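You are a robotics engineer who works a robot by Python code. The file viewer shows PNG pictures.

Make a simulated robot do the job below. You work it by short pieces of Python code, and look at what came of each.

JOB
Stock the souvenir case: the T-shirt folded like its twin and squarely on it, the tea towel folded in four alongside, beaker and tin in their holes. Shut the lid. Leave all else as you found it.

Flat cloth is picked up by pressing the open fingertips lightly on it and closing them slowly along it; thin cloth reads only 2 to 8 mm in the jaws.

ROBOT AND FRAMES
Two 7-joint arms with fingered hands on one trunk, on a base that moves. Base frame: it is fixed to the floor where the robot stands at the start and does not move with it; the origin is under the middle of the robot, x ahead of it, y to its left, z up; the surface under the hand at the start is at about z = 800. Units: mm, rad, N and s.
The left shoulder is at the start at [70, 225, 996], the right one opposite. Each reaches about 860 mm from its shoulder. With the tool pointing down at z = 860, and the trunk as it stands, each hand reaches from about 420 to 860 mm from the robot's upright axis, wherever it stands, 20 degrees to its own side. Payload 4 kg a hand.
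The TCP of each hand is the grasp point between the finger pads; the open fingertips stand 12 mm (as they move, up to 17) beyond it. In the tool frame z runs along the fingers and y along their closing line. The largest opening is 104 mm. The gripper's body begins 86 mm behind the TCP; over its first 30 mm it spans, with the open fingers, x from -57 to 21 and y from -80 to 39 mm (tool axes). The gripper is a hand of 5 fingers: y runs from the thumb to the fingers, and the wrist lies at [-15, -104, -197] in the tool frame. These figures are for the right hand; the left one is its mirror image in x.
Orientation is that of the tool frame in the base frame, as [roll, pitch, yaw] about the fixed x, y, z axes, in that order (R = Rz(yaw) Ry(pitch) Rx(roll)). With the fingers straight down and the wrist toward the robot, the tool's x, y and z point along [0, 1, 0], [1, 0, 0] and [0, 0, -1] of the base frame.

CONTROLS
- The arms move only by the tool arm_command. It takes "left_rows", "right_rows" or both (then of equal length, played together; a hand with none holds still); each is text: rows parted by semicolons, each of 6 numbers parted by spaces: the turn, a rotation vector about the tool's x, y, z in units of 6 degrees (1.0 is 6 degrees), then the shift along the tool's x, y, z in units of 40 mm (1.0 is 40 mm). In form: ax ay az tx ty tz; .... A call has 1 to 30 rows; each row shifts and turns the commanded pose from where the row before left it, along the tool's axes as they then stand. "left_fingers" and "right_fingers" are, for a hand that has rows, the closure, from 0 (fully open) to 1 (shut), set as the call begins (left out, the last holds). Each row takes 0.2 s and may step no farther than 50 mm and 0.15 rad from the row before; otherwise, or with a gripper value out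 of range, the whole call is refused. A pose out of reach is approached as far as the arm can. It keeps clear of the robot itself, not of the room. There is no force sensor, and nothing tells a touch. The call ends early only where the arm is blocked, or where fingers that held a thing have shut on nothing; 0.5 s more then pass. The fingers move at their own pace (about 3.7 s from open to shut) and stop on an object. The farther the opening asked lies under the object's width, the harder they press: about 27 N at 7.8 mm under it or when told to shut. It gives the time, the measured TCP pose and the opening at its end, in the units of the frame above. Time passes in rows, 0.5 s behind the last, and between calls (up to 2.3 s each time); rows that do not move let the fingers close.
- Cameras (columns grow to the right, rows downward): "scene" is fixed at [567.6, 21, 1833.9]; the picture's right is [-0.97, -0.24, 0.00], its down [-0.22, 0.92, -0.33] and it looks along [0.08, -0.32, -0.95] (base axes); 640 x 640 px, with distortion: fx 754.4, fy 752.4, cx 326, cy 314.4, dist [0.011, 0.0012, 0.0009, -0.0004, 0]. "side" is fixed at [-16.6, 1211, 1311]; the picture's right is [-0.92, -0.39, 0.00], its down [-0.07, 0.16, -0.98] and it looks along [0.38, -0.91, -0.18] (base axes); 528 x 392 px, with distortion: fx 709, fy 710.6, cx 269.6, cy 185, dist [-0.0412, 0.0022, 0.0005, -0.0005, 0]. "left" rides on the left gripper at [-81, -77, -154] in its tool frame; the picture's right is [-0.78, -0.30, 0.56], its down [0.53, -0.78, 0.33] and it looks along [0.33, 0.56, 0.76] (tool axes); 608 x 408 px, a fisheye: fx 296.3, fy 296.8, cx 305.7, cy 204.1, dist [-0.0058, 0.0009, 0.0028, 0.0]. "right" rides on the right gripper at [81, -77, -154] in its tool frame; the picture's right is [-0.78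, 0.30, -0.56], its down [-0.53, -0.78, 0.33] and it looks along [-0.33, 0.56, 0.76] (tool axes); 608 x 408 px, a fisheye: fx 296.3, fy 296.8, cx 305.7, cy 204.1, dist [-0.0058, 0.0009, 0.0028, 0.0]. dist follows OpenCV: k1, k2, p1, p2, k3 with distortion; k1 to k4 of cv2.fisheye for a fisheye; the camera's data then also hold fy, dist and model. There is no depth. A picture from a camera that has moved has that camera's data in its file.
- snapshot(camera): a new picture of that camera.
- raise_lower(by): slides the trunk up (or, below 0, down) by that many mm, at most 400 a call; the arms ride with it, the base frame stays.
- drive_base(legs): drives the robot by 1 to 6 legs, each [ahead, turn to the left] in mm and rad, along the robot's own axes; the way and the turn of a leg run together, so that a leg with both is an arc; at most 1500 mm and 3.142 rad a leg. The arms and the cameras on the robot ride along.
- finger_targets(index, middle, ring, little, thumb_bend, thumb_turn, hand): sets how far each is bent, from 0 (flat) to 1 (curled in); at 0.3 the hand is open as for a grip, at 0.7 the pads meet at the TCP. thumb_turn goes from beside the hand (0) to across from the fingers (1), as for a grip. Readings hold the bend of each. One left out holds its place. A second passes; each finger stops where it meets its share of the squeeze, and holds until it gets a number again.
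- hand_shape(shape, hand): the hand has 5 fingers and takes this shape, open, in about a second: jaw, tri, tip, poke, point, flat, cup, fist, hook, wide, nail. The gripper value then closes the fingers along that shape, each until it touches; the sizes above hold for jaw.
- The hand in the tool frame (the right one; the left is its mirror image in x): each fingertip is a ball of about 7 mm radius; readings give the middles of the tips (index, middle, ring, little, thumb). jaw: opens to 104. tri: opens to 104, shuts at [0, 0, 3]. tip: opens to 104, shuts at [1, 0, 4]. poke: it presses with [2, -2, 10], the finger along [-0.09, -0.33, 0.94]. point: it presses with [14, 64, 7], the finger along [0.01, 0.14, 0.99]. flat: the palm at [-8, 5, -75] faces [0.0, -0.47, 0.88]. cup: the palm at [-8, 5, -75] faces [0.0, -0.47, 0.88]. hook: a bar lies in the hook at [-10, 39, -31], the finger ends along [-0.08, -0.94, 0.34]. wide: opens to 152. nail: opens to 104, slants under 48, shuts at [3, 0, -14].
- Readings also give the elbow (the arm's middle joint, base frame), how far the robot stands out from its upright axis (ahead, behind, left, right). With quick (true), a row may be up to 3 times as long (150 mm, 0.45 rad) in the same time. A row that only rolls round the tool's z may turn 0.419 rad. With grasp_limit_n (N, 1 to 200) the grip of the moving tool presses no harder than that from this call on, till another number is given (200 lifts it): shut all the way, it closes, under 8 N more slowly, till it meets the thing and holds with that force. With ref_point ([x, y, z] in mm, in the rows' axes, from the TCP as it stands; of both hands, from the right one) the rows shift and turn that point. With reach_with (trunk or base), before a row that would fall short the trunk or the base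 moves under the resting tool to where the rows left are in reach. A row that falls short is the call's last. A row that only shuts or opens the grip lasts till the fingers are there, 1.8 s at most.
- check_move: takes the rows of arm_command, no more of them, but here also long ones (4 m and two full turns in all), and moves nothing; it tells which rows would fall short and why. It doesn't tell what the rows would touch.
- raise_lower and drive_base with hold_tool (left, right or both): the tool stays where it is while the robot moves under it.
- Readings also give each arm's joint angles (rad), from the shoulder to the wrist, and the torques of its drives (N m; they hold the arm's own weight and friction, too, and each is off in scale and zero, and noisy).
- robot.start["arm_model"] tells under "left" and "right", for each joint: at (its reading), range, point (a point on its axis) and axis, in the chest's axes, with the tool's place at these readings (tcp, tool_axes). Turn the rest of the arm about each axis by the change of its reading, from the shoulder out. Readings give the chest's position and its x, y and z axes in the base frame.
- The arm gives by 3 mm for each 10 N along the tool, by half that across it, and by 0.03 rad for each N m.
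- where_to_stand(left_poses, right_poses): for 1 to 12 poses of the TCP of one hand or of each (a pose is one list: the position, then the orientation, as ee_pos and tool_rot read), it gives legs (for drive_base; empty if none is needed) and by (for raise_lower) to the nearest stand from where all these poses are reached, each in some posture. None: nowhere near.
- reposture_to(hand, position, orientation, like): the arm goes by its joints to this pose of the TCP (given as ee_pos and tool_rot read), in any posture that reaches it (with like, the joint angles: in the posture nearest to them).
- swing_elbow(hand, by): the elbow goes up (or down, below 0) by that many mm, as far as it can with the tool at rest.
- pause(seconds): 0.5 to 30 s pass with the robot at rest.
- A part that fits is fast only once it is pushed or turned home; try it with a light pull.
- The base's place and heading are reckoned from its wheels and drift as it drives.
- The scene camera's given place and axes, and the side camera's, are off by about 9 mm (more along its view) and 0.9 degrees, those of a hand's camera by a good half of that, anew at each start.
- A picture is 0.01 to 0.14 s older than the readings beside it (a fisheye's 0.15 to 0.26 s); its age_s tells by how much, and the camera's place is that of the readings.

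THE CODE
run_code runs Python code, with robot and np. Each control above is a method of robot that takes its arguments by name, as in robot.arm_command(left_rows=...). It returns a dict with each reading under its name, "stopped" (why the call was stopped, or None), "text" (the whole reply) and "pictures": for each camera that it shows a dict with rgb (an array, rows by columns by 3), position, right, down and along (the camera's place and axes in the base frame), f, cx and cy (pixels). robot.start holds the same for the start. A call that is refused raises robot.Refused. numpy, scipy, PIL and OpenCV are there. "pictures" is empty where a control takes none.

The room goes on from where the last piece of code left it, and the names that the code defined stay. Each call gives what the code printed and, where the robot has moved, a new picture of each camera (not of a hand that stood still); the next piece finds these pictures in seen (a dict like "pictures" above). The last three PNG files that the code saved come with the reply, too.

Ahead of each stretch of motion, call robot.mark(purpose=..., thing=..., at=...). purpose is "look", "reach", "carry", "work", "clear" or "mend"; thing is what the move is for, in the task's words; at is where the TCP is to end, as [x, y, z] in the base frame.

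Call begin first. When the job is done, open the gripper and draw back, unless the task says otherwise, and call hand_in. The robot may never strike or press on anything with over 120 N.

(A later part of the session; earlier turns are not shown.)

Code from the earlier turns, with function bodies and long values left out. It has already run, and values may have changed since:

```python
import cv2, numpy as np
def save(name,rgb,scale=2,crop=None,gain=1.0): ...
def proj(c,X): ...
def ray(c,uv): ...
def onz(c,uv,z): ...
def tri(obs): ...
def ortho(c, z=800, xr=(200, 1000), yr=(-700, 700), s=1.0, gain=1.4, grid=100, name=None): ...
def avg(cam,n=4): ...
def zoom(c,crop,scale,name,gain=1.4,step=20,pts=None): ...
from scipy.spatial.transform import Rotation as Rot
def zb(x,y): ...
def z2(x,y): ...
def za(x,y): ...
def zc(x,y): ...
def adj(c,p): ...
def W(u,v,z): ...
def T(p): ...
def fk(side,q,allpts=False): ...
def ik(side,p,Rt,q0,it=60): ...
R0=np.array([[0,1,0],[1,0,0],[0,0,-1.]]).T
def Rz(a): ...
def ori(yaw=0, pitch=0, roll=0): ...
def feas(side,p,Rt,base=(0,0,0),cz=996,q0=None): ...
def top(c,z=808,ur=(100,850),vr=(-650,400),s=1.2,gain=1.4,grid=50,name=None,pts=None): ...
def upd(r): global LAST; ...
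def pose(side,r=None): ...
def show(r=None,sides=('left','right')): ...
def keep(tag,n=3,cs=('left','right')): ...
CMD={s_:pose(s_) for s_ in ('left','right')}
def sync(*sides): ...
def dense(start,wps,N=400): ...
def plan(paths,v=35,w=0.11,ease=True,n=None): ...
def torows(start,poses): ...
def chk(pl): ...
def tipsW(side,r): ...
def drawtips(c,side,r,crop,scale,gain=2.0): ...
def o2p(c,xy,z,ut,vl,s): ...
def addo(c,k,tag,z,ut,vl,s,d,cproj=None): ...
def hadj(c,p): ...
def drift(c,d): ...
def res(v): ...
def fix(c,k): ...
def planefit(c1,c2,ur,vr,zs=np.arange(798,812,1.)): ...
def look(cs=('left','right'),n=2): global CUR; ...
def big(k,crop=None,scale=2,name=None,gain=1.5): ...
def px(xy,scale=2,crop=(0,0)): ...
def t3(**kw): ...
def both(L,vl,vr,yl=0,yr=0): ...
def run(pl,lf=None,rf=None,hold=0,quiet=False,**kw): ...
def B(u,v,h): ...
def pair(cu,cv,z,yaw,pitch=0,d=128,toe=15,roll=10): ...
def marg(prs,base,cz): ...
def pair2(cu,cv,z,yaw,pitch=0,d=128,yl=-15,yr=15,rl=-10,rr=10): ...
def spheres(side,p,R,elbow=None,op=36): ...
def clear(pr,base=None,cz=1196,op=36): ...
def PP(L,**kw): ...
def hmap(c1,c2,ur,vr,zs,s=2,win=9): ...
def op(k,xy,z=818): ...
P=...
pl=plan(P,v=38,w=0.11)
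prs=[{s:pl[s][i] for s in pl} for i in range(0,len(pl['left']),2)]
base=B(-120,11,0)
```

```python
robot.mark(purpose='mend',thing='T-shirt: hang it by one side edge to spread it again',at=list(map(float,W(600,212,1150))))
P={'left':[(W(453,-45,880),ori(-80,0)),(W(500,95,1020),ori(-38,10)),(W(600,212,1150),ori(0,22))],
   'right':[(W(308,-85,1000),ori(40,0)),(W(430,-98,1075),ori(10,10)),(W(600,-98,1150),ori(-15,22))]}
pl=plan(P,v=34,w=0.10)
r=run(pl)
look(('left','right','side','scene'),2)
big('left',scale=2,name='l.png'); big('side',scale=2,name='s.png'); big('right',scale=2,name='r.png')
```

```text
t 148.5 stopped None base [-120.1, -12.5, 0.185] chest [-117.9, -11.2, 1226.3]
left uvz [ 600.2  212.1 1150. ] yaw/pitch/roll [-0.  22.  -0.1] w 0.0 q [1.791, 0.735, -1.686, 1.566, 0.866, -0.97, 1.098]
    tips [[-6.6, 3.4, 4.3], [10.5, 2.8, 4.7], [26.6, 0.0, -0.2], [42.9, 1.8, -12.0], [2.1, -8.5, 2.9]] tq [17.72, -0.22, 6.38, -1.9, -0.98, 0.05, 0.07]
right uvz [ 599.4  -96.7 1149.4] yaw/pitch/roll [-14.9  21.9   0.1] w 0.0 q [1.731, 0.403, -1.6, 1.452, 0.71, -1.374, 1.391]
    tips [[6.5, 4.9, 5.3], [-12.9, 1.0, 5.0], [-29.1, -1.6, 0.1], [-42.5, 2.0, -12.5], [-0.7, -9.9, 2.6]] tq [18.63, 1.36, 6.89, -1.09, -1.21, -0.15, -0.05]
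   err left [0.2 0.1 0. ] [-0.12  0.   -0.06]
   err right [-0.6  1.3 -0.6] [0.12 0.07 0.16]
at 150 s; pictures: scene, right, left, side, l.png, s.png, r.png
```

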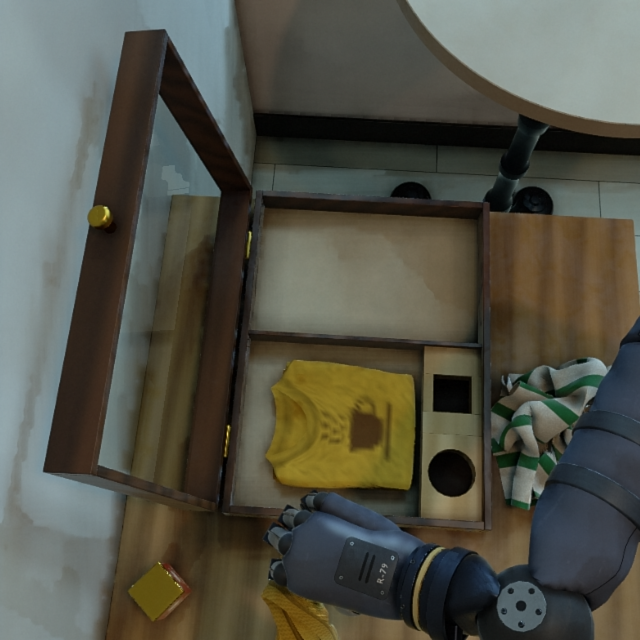

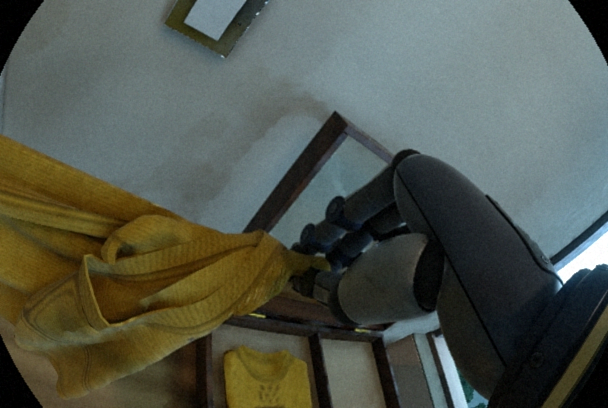

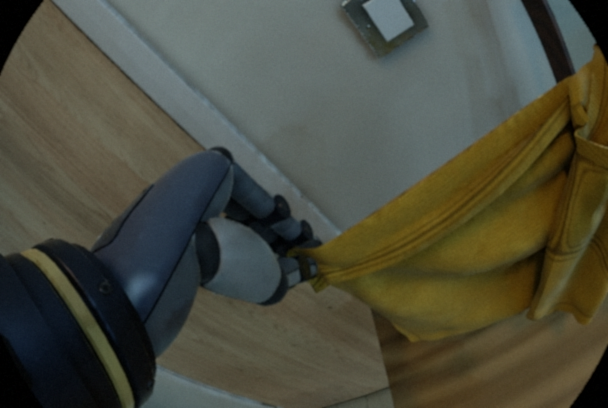

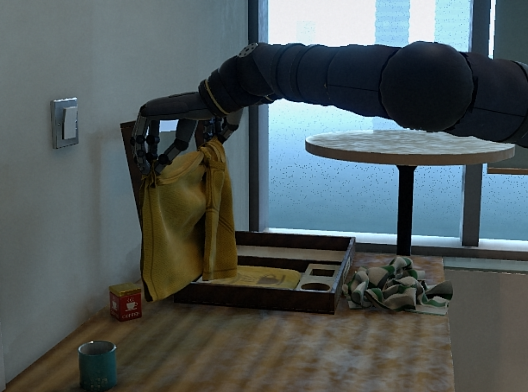

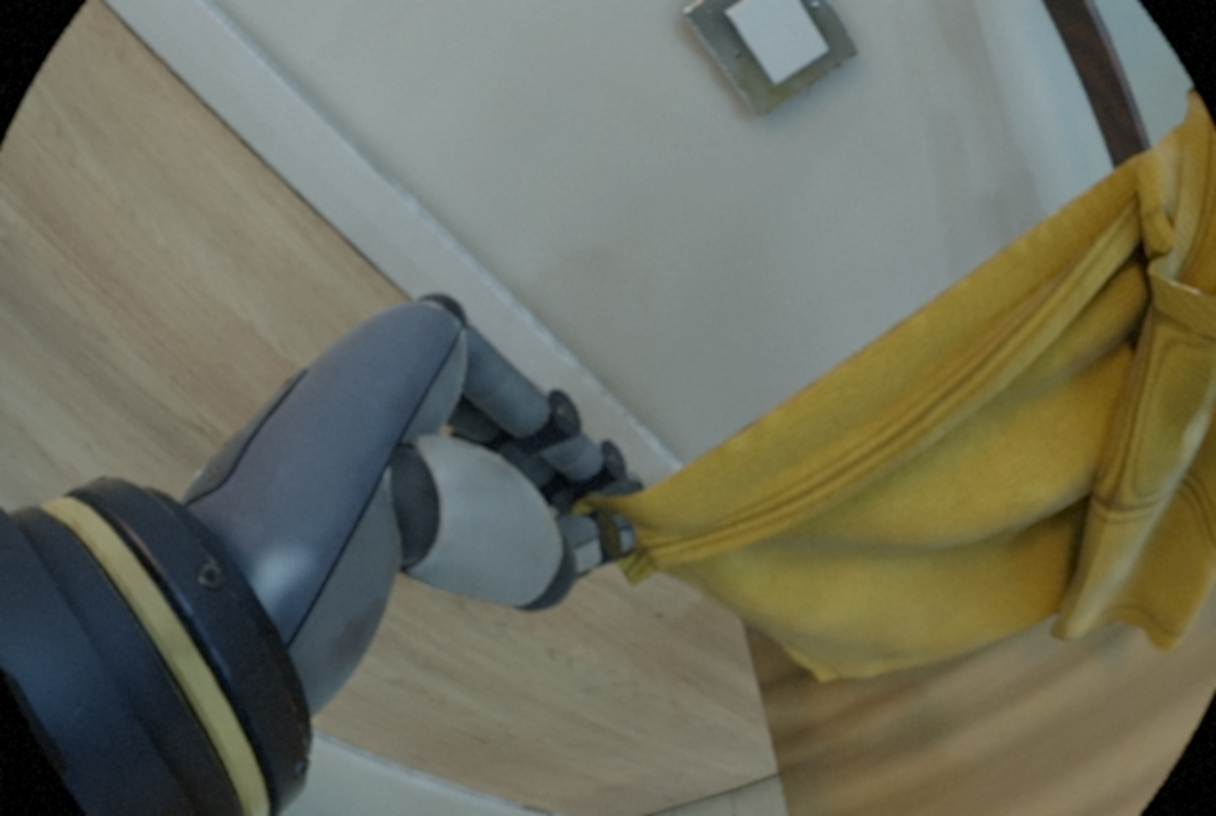

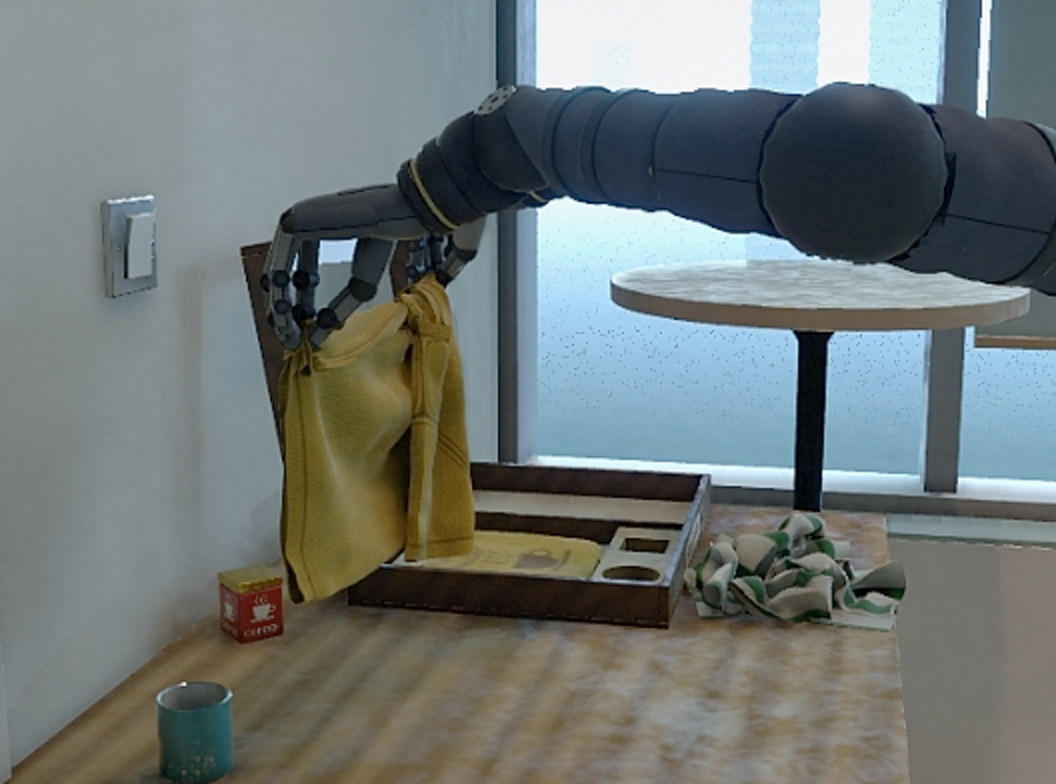

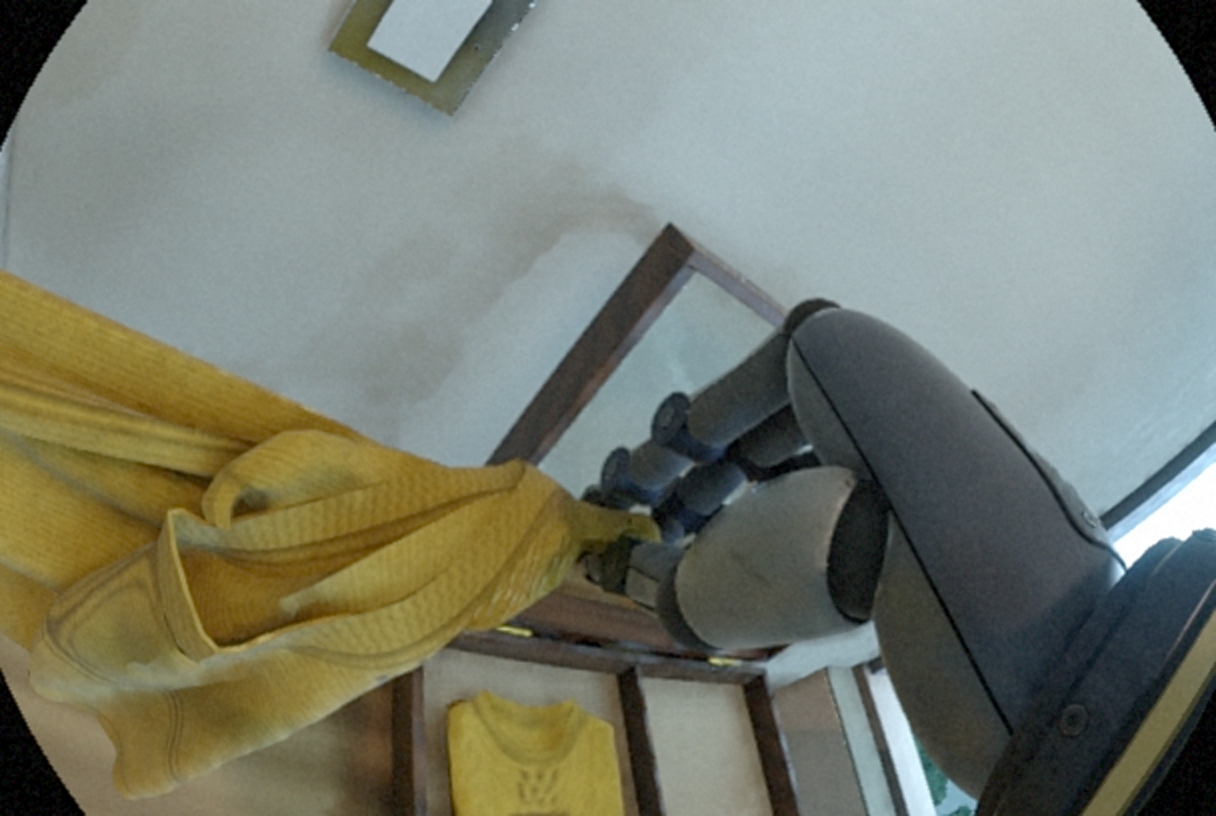

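```python
look(('left','right','side'),4)
zoom(CUR['side'],(120,110,260,320),5,'s.png',gain=1.7)
zoom(CUR['right'],(0,120,330,408),3,'r.png',gain=1.7)
zoom(CUR['left'],(280,30,608,350),3,'l.png',gain=1.7)
```

```text
at 154 s; pictures: s.png, r.png, l.png
```

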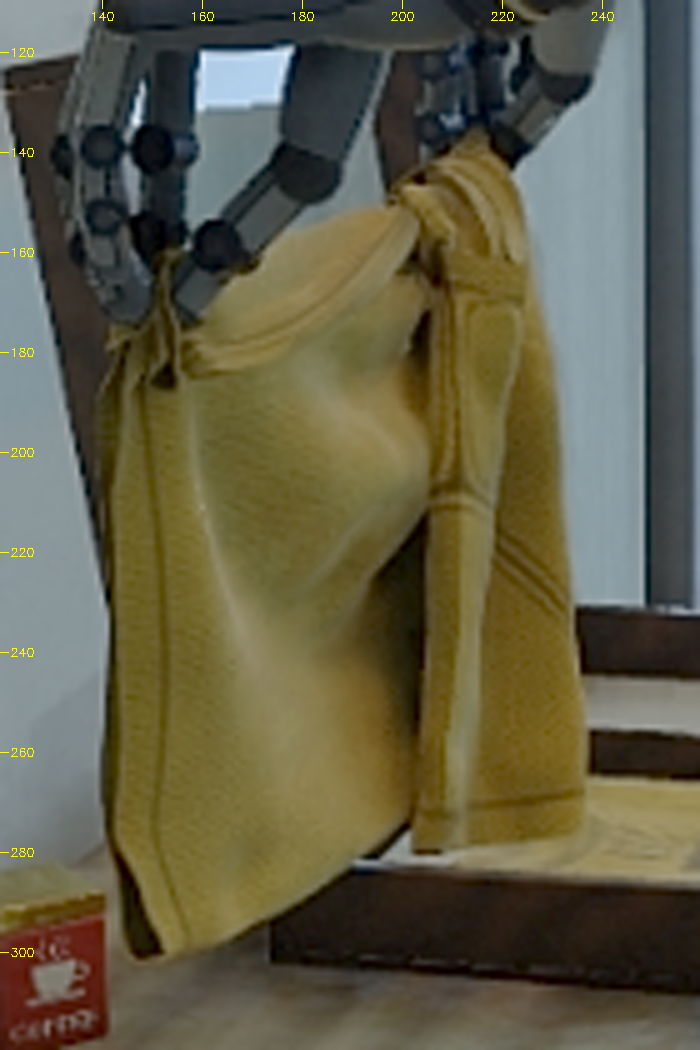

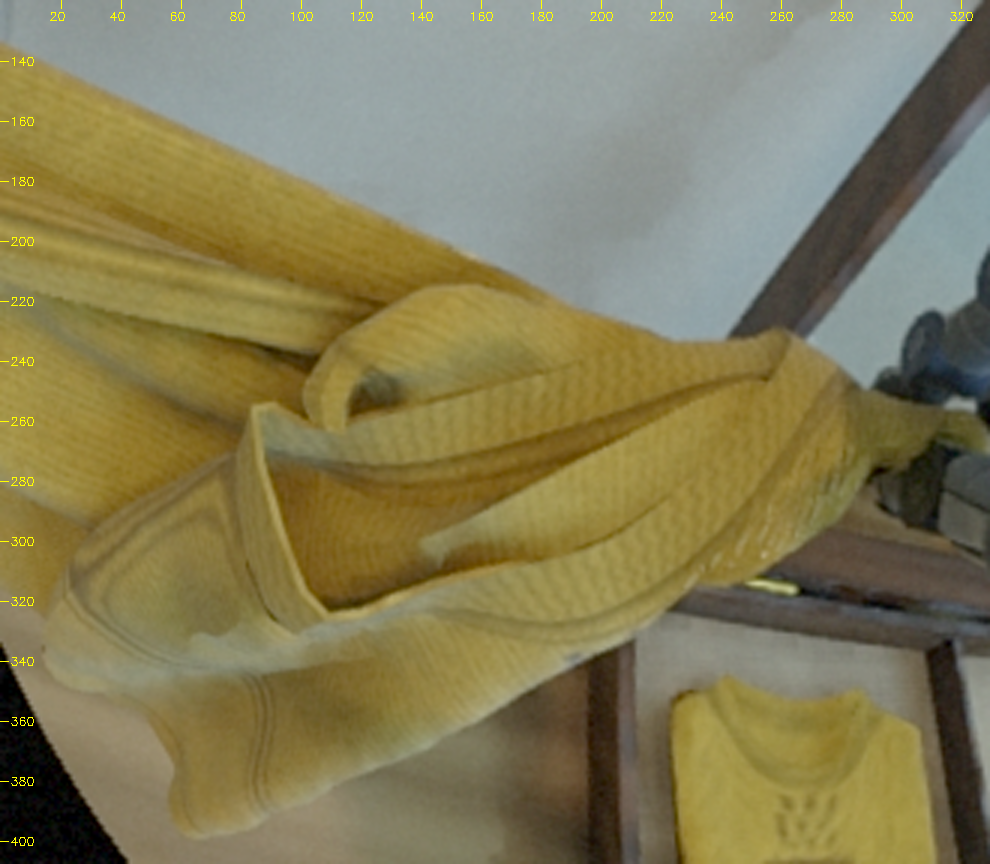

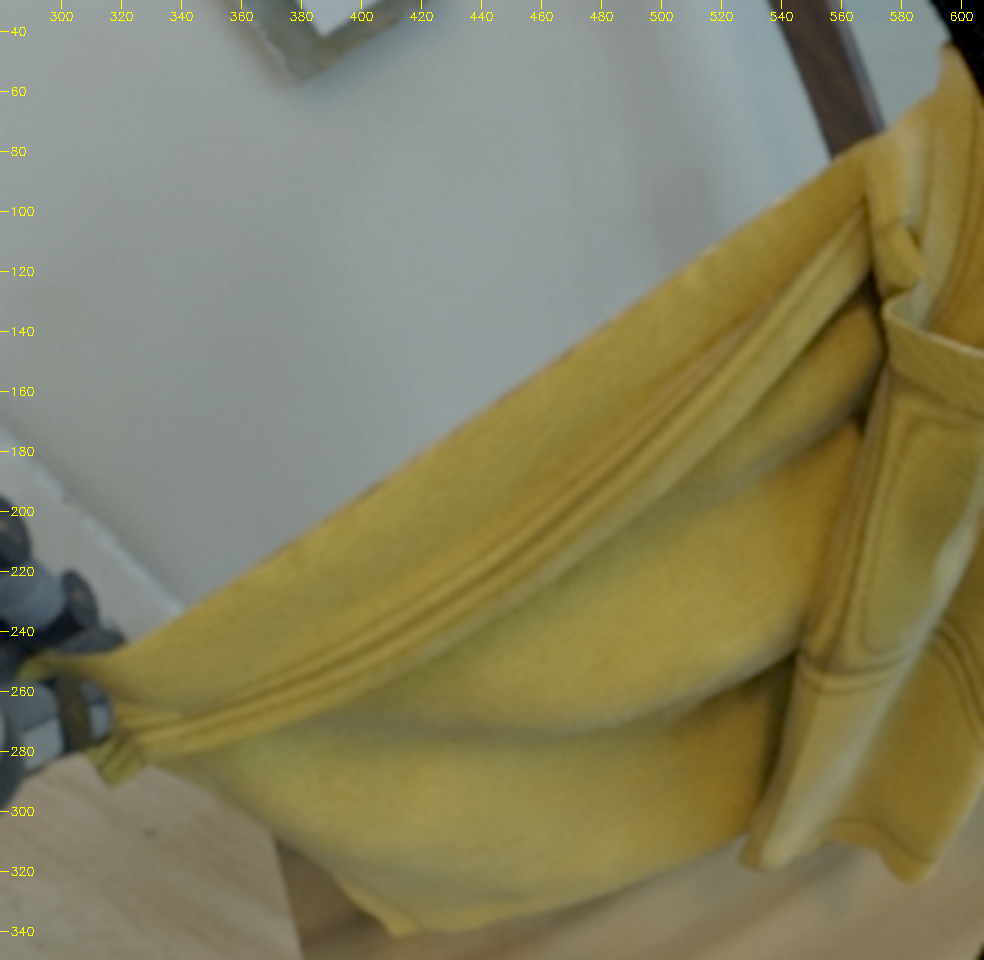

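```python
print('neck corner',t3(right=(86,255),left=(576,132),side=(208,160)))
print('neck front',t3(right=(110,323),side=(224,164)))
print('sleeve tip top',t3(left=(533,318),side=(206,280),right=(16,338)))
print('sleeve tip bottom',t3(left=(584,322),side=(236,277),right=(62,397)))
print('hem corner',t3(left=(412,341),side=(150,300)))
print('other sleeve bump',t3(right=(108,258),left=(580,124),side=(208,160)))
print('bump top',t3(right=(152,215),left=(570,78),side=(199,148)))
print('bump2',t3(right=(258,230),left=(595,45),side=(214,137)))
for s in ('left','right'): print(s,T(tipsW(s,LAST)[4]).round(0),T(CUR[s]['position']).round(0))
```

```text
neck corner (array([ 568.,   24., 1135.]), [1.3, 1.5, 1.8])
neck front (array([ 545.,    7., 1125.]), [1.2, 1.2])
sleeve tip top (array([556.,  86., 939.]), [4.2, 2.1, 4.4])
sleeve tip bottom (array([518.,  35., 930.]), [2.6, 2.1, 0.8])
hem corner (array([603., 216., 943.]), [1.5, 1.5])
other sleeve bump (array([ 572.,   14., 1134.]), [0.8, 1.4, 2.0])
bump top (array([5.910e+02, 1.000e+00, 1.152e+03]), [0.8, 1.3, 0.9])
bump2 (array([ 583.,  -38., 1168.]), [8.0, 9.9, 8.4])
left [ 593.  214. 1144.] [ 462.  128. 1266.]
right [ 591.  -95. 1143.] [ 502.   14. 1259.]
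at 154 s; pictures: none, as the robot has not moved
```

```python
P={'left':[(W(590,140,1310),ori(0,42,-20))],
   'right':[(W(590,-92,1110),ori(-15,40,-15))]}
pl=plan(P,v=42,w=0.12)
print(len(pl['left']),chk(pl))
prs=[{s:pl[s][i] for s in pl} for i in range(0,len(pl['left']))]
print(marg(prs,base,1226).round(2))
print([clear(p,base,1226) for p in prs])
print([round(float(np.linalg.norm(p['left'][0]-p['right'][0]))) for p in prs])
```

```text
7 every row is in reach
left fingertips at the last pose, as now bent (base frame): [[559.0, 238.0, 1311.0], [560.0, 255.0, 1305.0], [556.0, 272.0, 1303.0], [550.0, 290.0, 1309.0], [549.0, 246.0, 1302.0]]
right fingertips at the last pose, as now bent (base frame): [[605.0, 23.0, 1108.0], [597.0, 4.0, 1109.0], [589.0, -9.0, 1114.0], [580.0, -20.0, 1128.0], [590.0, 17.0, 1101.0]]
[0.94 0.62 0.92 0.58 0.9  0.53 0.88 0.48 0.87 0.43 0.87 0.38 0.87 0.36]
[(63, 0, 0), (66, 0, 0), (85, 0, 0), (103, 0, 2), (114, 17, 0), (125, 17, 0), (135, 17, 0)]
[305, 296, 290, 289, 294, 301, 306]
at 156 s; pictures: scene, side
```

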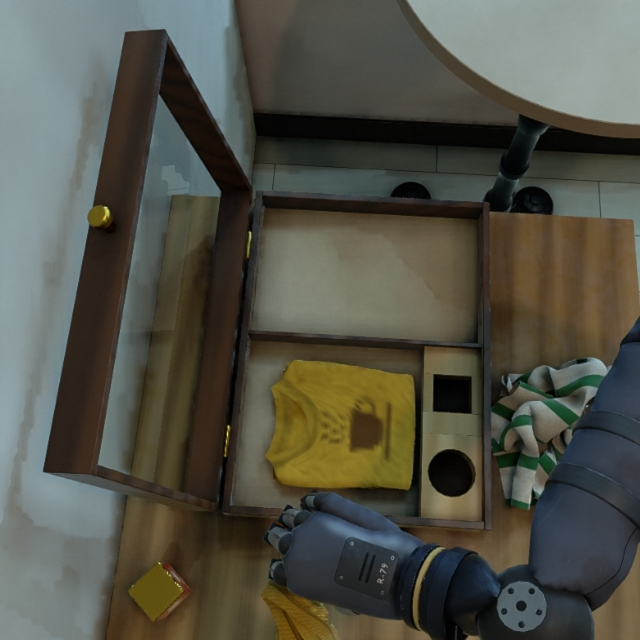

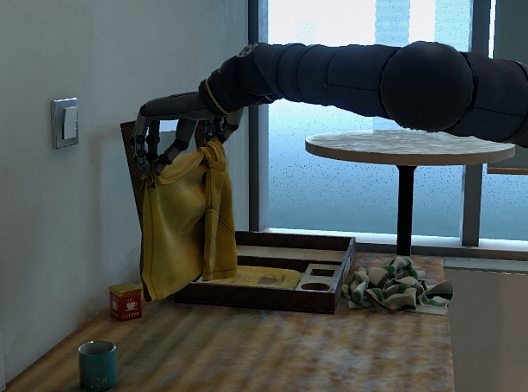

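```python
P={'left':[(W(590,140,1310),ori(0,42,10))],
   'right':[(W(590,-92,1110),ori(-15,38,12))]}
pl=plan(P,v=44,w=0.12)
c=chk(pl); print(len(pl['left']),c[:40])
prs=[{s:pl[s][i] for s in pl} for i in range(0,len(pl['left']))]
print(marg(prs,base,1226).round(2))
cl=[clear(p,base,1226) for p in prs]; print(cl)
if c.startswith('every row') and min(x[0] for x in cl)>25:
    robot.mark(purpose='mend',thing='T-shirt: let collar and sleeve fall open',at=list(map(float,W(590,140,1310))))
    r=run(pl)
    look(('left','right','side'),2)
    big('left',scale=2,name='l.png'); big('side',scale=2,name='s.png'); big('right',scale=2,name='r.png')
```

```text
6 every row is in reach
left fingertips at
[0.94 0.65 0.88 0.66 0.8  0.69 0.74 0.71 0.7  0.73 0.68 0.74]
[(59, 0, 0), (53, 0, 0), (59, 0, 0), (80, 0, 0), (103, 0, 0), (116, 0, 0)]
t 157.4 stopped None base [-120.1, -12.5, 0.185] chest [-118.0, -11.5, 1225.2]
left uvz [ 590.2  140.  1310.3] yaw/pitch/roll [ 0.3 42.3  9.9] w 0.0 q [2.004, 0.527, -1.672, 1.613, 0.6, -1.258, 1.274]
    tips [[-6.6, 3.4, 4.3], [10.5, 2.8, 4.7], [26.6, 0.0, -0.2], [42.9, 1.8, -12.0], [2.1, -8.5, 2.9]] tq [17.91, 0.38, 6.28, -2.61, -1.5, 0.08, 0.09]
right uvz [ 589.7  -91.  1110.1] yaw/pitch/roll [-14.8  38.3  11.9] w 0.0 q [1.576, 0.546, -1.67, 1.717, 0.215, -1.244, 1.759]
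    tips [[6.5, 4.9, 5.3], [-13.2, 2.1, 4.4], [-29.1, -1.6, 0.1], [-42.5, 2.0, -12.5], [-1.0, -8.8, 3.4]] tq [16.46, -0.13, 7.18, -0.2, -1.01, -0.32, -0.09]
   err left [ 0.2 -0.   0.3] [-0.05 -0.31  0.22]
   err right [-0.3  1.   0.1] [-0.08 -0.27  0.16]
at 158 s; pictures: scene, right, left, side, l.png, s.png, r.png
```

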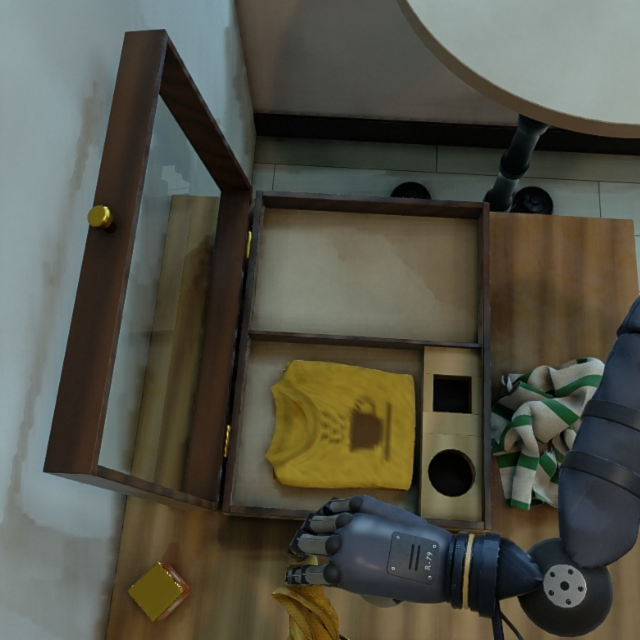

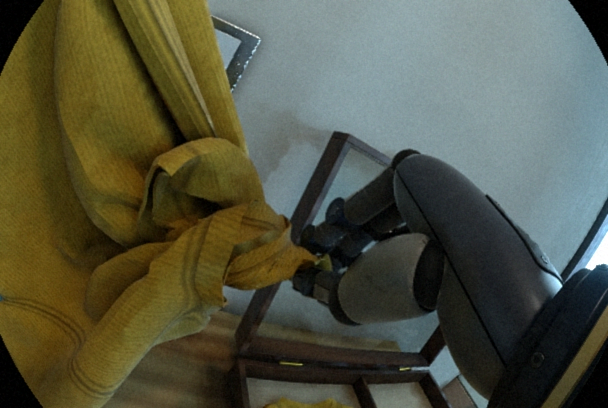

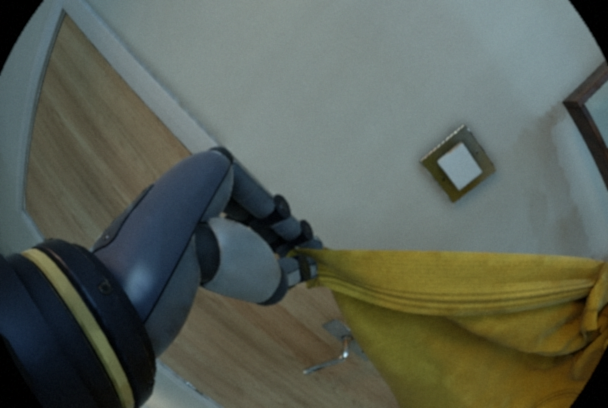

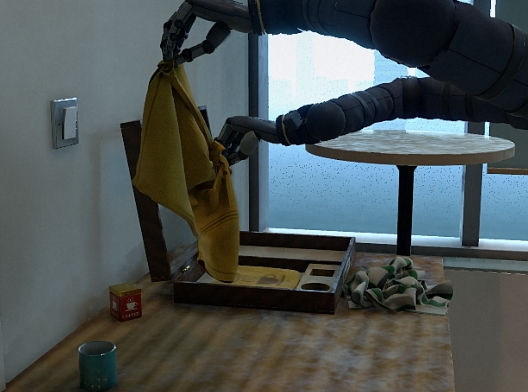

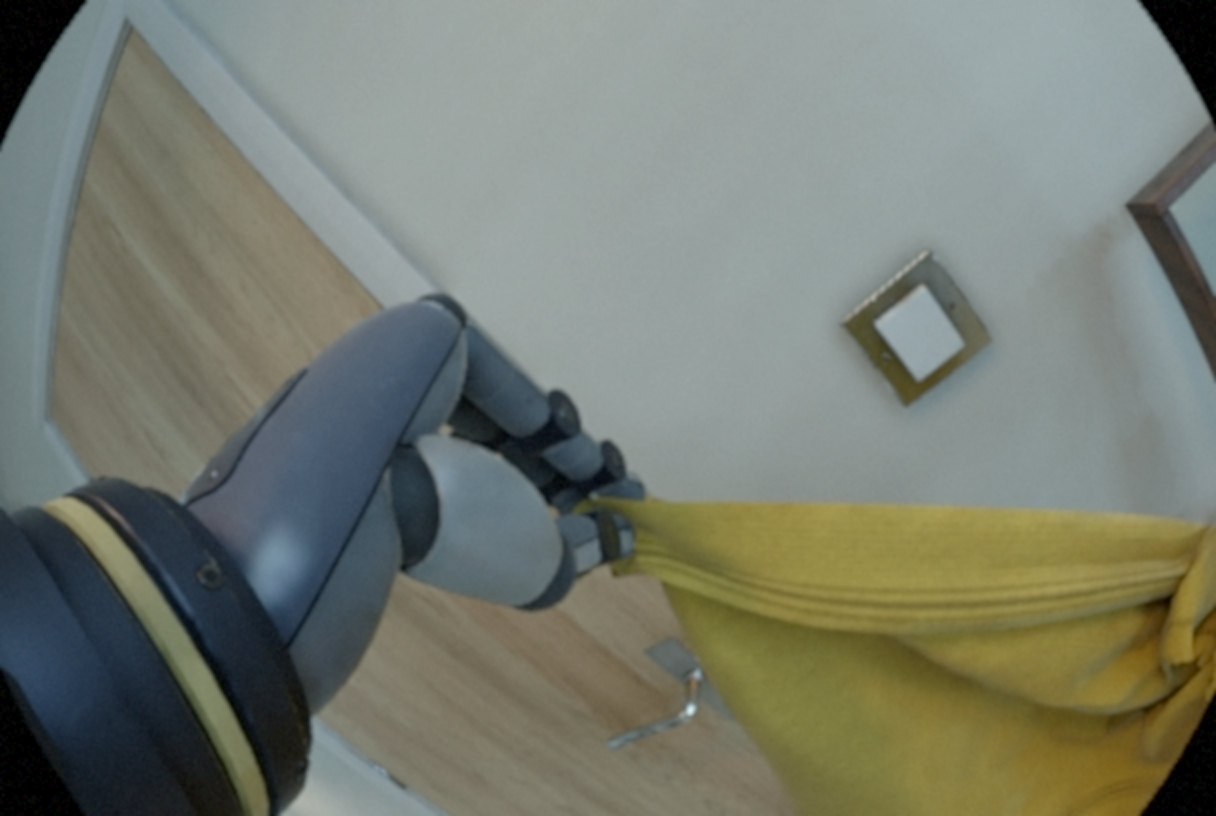

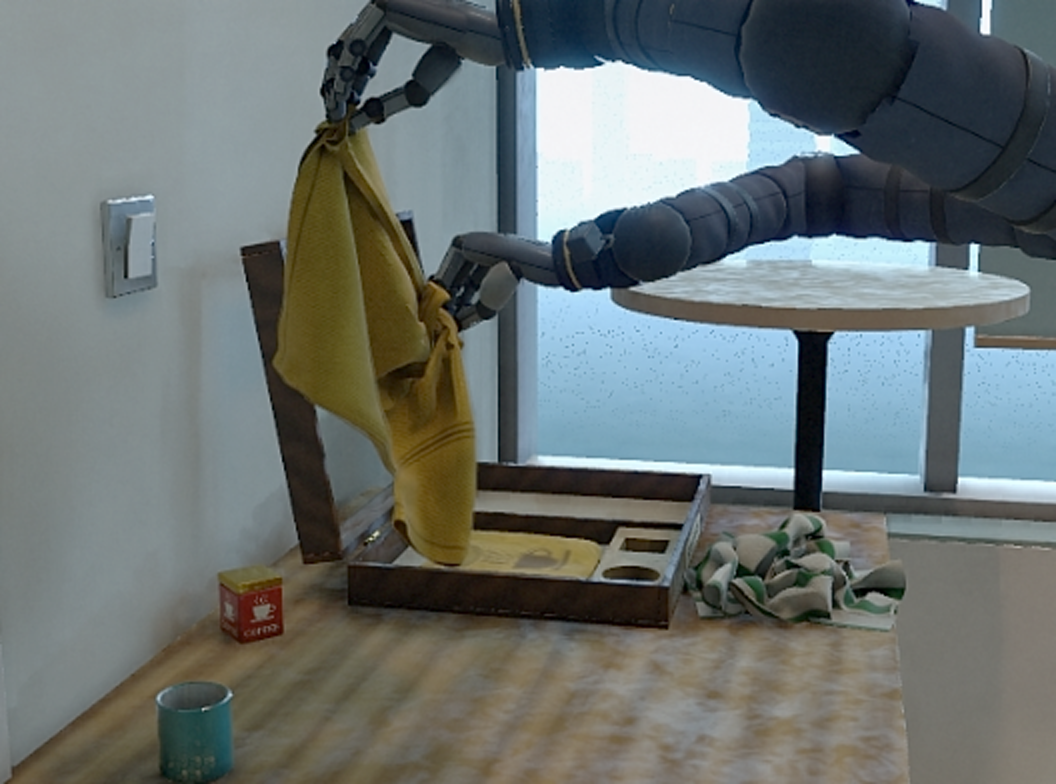

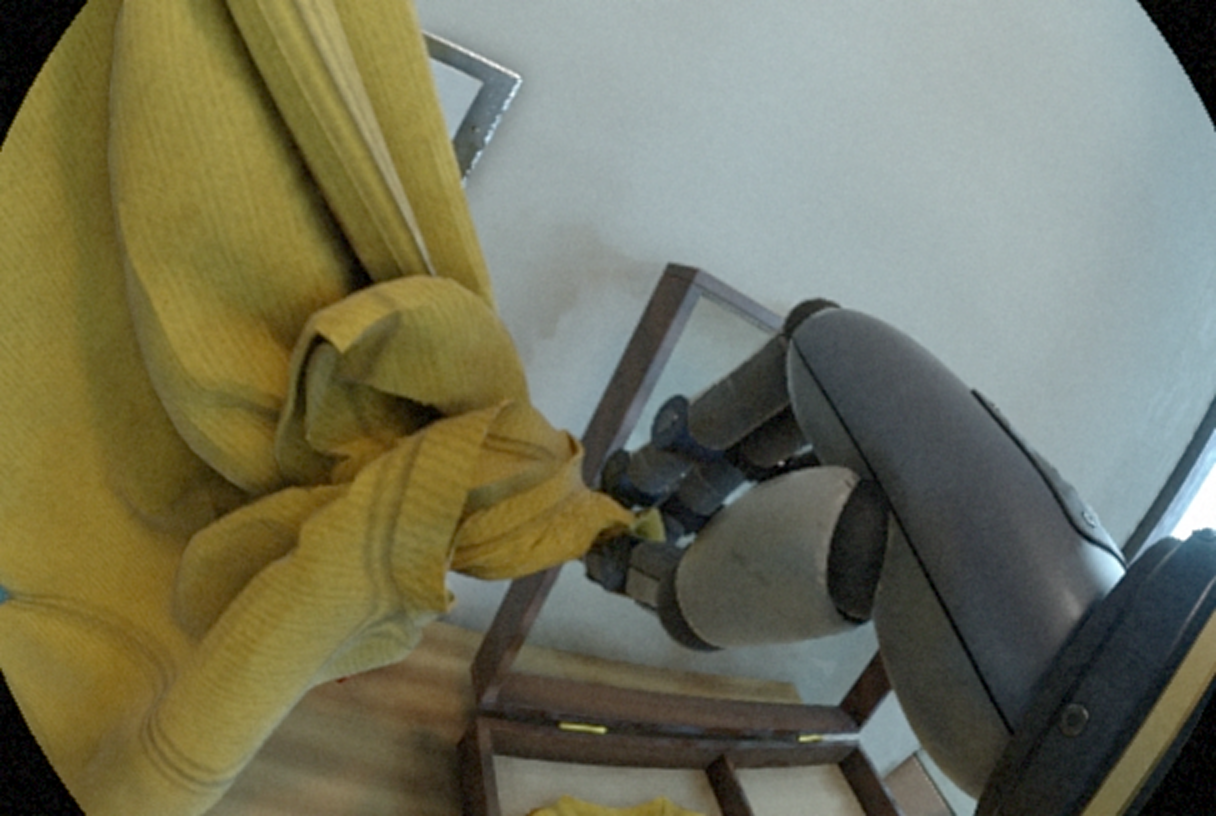

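```python
q0=LAST['right_joint angles']
print([ (round(j['range'][0],2),round(j['range'][1],2)) for j in robot.start['arm_model']['right']['joints']] if 'joints' in robot.start['arm_model']['right'] else robot.start['arm_model']['right'].keys())
def Rg(tilt,yaw,lean=0):
    # tilt: about v (pitch+), lean: about u (fingers to the left), yaw about the fingers
    return Rz(10.5)@Rot.from_euler('y',-tilt,degrees=True).as_matrix()@Rot.from_euler('x',lean,degrees=True).as_matrix()@Rz(yaw)@R0
for (u,z) in [(590,1150),(480,950),(330,840)]:
  for tilt,lean in [(30,0),(30,30),(50,30),(0,30)]:
    q=q0; o=[]
    for yaw in range(-15,166,15):
        q,e,m,pts=feas('right',W(u,-92,z),Rg(tilt,yaw,lean),base,1226,q)
        o.append(round(m,2) if e<2 else -1)
    print(u,z,tilt,lean,o)
```

```text
dict_keys(['at', 'range', 'point', 'axis', 'slides', 'tcp', 'tool_axes'])
590 1150 30 0 [np.float64(0.67), np.float64(0.85), np.float64(0.88), np.float64(0.92), np.float64(1.0), np.float64(1.03), np.float64(0.97), np.float64(0.88), np.float64(0.69), np.float64(0.53), np.float64(0.37), -1, -1]
590 1150 30 30 [np.float64(0.86), np.float64(0.88), np.float64(0.94), np.float64(0.45), np.float64(0.51), np.float64(0.72), np.float64(0.9), np.float64(0.82), np.float64(0.61), np.float64(0.31), -1, -1, -1]
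590 1150 50 30 [np.float64(0.76), np.float64(0.81), np.float64(0.87), np.float64(0.96), np.float64(1.06), np.float64(1.15), np.float64(1.1), np.float64(1.05), np.float64(0.94), np.float64(0.8), np.float64(0.71), np.float64(0.65), np.float64(0.63)]
590 1150 0 30 [np.float64(0.88), np.float64(0.97), np.float64(0.98), np.float64(0.96), np.float64(0.88), np.float64(0.75), np.float64(0.42), -1, -1, -1, -1, -1, -1]
480 950 30 0 [np.float64(0.5), np.float64(0.56), np.float64(0.55), np.float64(0.56), np.float64(0.6), np.float64(0.66), np.float64(0.74), np.float64(0.83), np.float64(0.92), np.float64(0.96), np.float64(0.79), np.float64(0.66), np.float64(0.57)]
480 950 30 30 [np.float64(0.57), np.float64(0.61), np.float64(0.67), np.float64(0.75), np.float64(0.84), np.float64(0.93), np.float64(1.03), np.float64(1.12), np.float64(1.05), np.float64(0.91), np.float64(0.8), np.float64(0.72), np.float64(0.68)]
480 950 50 30 [np.float64(0.63), np.float64(0.68), np.float64(0.74), np.float64(0.34), np.float64(0.21), np.float64(0.15), np.float64(0.12), np.float64(0.12), np.float64(0.05), -1, -1, -1, -1]
480 950 0 30 [np.float64(0.75), np.float64(0.76), np.float64(0.81), np.float64(0.89), np.float64(1.0), np.float64(0.93), np.float64(0.87), np.float64(0.65), np.float64(0.48), np.float64(0.34), np.float64(0.2), np.float64(0.06), -1]
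330 840 30 0 [np.float64(0.38), np.float64(0.38), np.float64(0.36), np.float64(0.35), np.float64(0.35), np.float64(0.37), np.float64(0.4), np.float64(0.44), np.float64(0.49), np.float64(0.54), np.float64(0.59), np.float64(0.64), np.float64(0.68)]
330 840 30 30 [np.float64(0.4), np.float64(0.45), np.float64(0.5), np.float64(0.56), np.float64(0.36), np.float64(0.24), np.float64(0.17), np.float64(0.11), np.float64(0.0), -1, -1, -1, -1]
330 840 50 30 [np.float64(0.45), np.float64(0.5), np.float64(0.5), np.float64(0.51), np.float64(0.52), np.float64(0.55), np.float64(0.52), np.float64(0.38), np.float64(0.23), np.float64(0.1), -1, -1, np.float64(0.51)]
330 840 0 30 [np.float64(0.39), np.float64(0.42), np.float64(0.47), np.float64(0.55), np.float64(0.64), np.float64(0.64), np.float64(0.75), np.float64(0.89), np.float64(1.0), np.float64(0.9), np.float64(0.75), np.float64(0.65), np.float64(0.58)]
at 158 s; pictures: none, as the robot has not moved
```

```python
P={'left':[(W(590,165,1265),ori(0,35,5)),(W(590,190,1220),ori(0,28,0)),(W(590,210,1170),ori(0,22,0))],
   'right':[(W(590,-92,1120),Rg(42,35,18)),(W(590,-94,1130),Rg(45,85,24)),(W(590,-96,1140),Rg(48,135,28))]}
pl=plan(P,v=40,w=0.135)
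c=chk(pl); print(len(pl['left']),c[:400])
prs=[{s:pl[s][i] for s in pl} for i in range(0,len(pl['left']),2)]+[{s:pl[s][-1] for s in pl}]
print(marg(prs,base,1226).round(2))
cl=[clear(p,base,1226) for p in prs]; print(cl)
print([round(float(np.linalg.norm(p['left'][0]-p['right'][0]))) for p in prs])
for p in prs[::3]+prs[-1:]:
    S=spheres('right',*p['right'],None,36)
    A=np.array([np.r_[T(a),r] for a,r in S]); print((A[:,0]+A[:,3]).max().round(),(A[:,1]-A[:,3]).min().round(),(A[:,2]-A[:,3]).min().round(), T(p['right'][0]+p['right'][1]@np.array([-15,-104,-197])).round(), T(p['right'][0]+p['right'][1]@np.array([81,-77,-154])).round())
```

```text
23 every row is in reach
left fingertips at the last pose, as now bent (base frame): [[547.0, 308.0, 1167.0], [543.0, 326.0, 1166.0], [537.0, 341.0, 1170.0], [531.0, 356.0, 1182.0], [534.0, 315.0, 1165.0]]
right fingertips at the last pose, as now bent (base frame): [[595.0, 15.0, 1130.0], [599.0, 26.0, 1146.0], [601.0, 32.0, 1161.0], [593.0, 36.0, 1178.0], [606.0, 12.0, 1141.0]]
[0.73 0.79 0.74 0.77 0.75 0.79 0.77 0.87 0.79 0.81 0.81 0.65 0.83 0.72
 0.86 0.86 0.86 0.97 0.86 0.95 0.87 0.8  0.87 0.73 0.87 0.72]
[(120, 0, 0), (138, 0, 0), (166, 0, 0), (197, 0, 0), (210, 0, 7), (209, 0, 10), (210, 0, 10), (214, 0, 10), (205, 0, 11), (197, 0, 11), (193, 0, 11), (192, 0, 11), (192, 0, 11)]
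[305, 301, 298, 296, 295, 295, 296, 298, 300, 302, 305, 307, 307]
629.0 -157.0 1078.0 [ 383. -102. 1194.] [ 439.   -9. 1192.]
633.0 -264.0 1084.0 [ 414. -209. 1189.] [ 405. -104. 1163.]
622.0 -318.0 1100.0 [ 475. -263. 1216.] [ 430. -195. 1145.]
620.0 -317.0 1120.0 [ 526. -262. 1269.] [ 491. -254. 1166.]
626.0 -299.0 1114.0 [ 539. -244. 1299.] [ 526. -267. 1194.]
626.0 -299.0 1114.0 [ 539. -244. 1299.] [ 526. -267. 1194.]
at 160 s; pictures: scene, side
```

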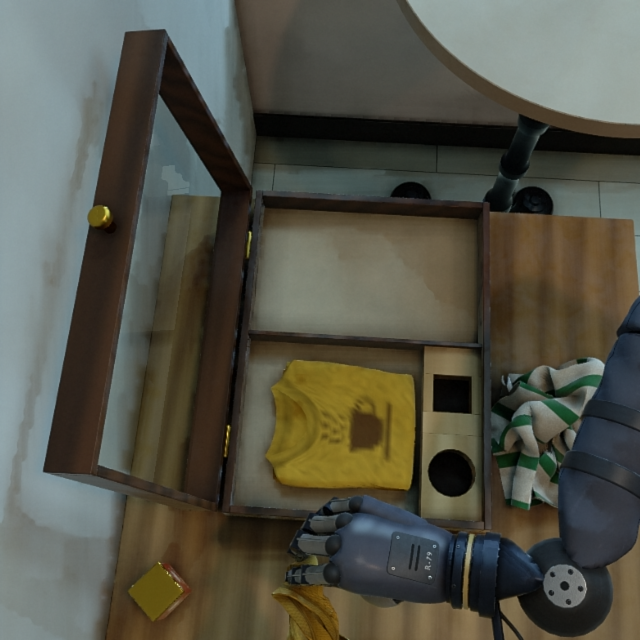

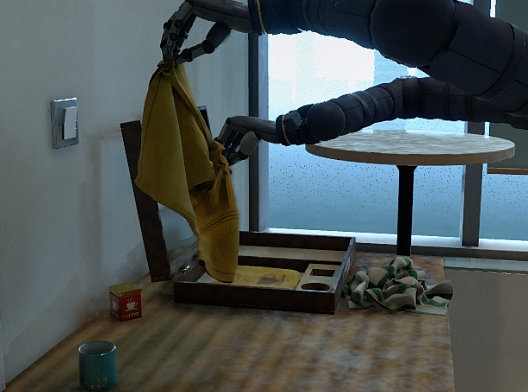

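```python
robot.mark(purpose='mend',thing='T-shirt: untwist the held shoulder',at=list(map(float,W(590,-96,1140))))
r=run(pl)
look(('left','right','side'),2)
big('left',scale=2,name='l.png'); big('side',scale=2,name='s.png'); big('right',scale=2,name='r.png')
```

```text
t 164.6 stopped None base [-120.1, -12.5, 0.185] chest [-118.1, -11.5, 1225.1]
left uvz [ 589.9  207.2 1169.4] yaw/pitch/roll [ 0.  22.2 -0.2] w 0.0 q [1.845, 0.74, -1.7, 1.599, 0.901, -0.998, 1.103]
    tips [[-6.6, 3.4, 4.3], [10.5, 2.8, 4.7], [26.6, 0.0, -0.2], [42.9, 1.8, -12.0], [2.1, -8.5, 2.9]] tq [18.38, 1.93, 6.17, -3.53, -1.44, -0.55, -0.14]
right uvz [ 589.3  -93.1 1139.9] yaw/pitch/roll [139.  -17.7 -52.2] w 0.0 q [1.778, 0.483, -1.766, 0.92, -0.588, 1.19, 0.543]
    tips [[6.7, 8.3, 6.2], [-12.1, -2.3, 3.7], [-29.1, -1.6, 0.1], [-42.5, 2.0, -12.5], [3.2, -6.1, 3.0]] tq [19.23, 1.78, 4.85, -2.82, -0.24, 0.08, 0.03]
   err left [-0.1 -2.8 -0.6] [-0.13 -0.24 -0.06]
   err right [-0.7  2.9 -0.1] [ 0.39 -0.27  0.09]
at 166 s; pictures: scene, right, left, side, l.png, s.png, r.png
```

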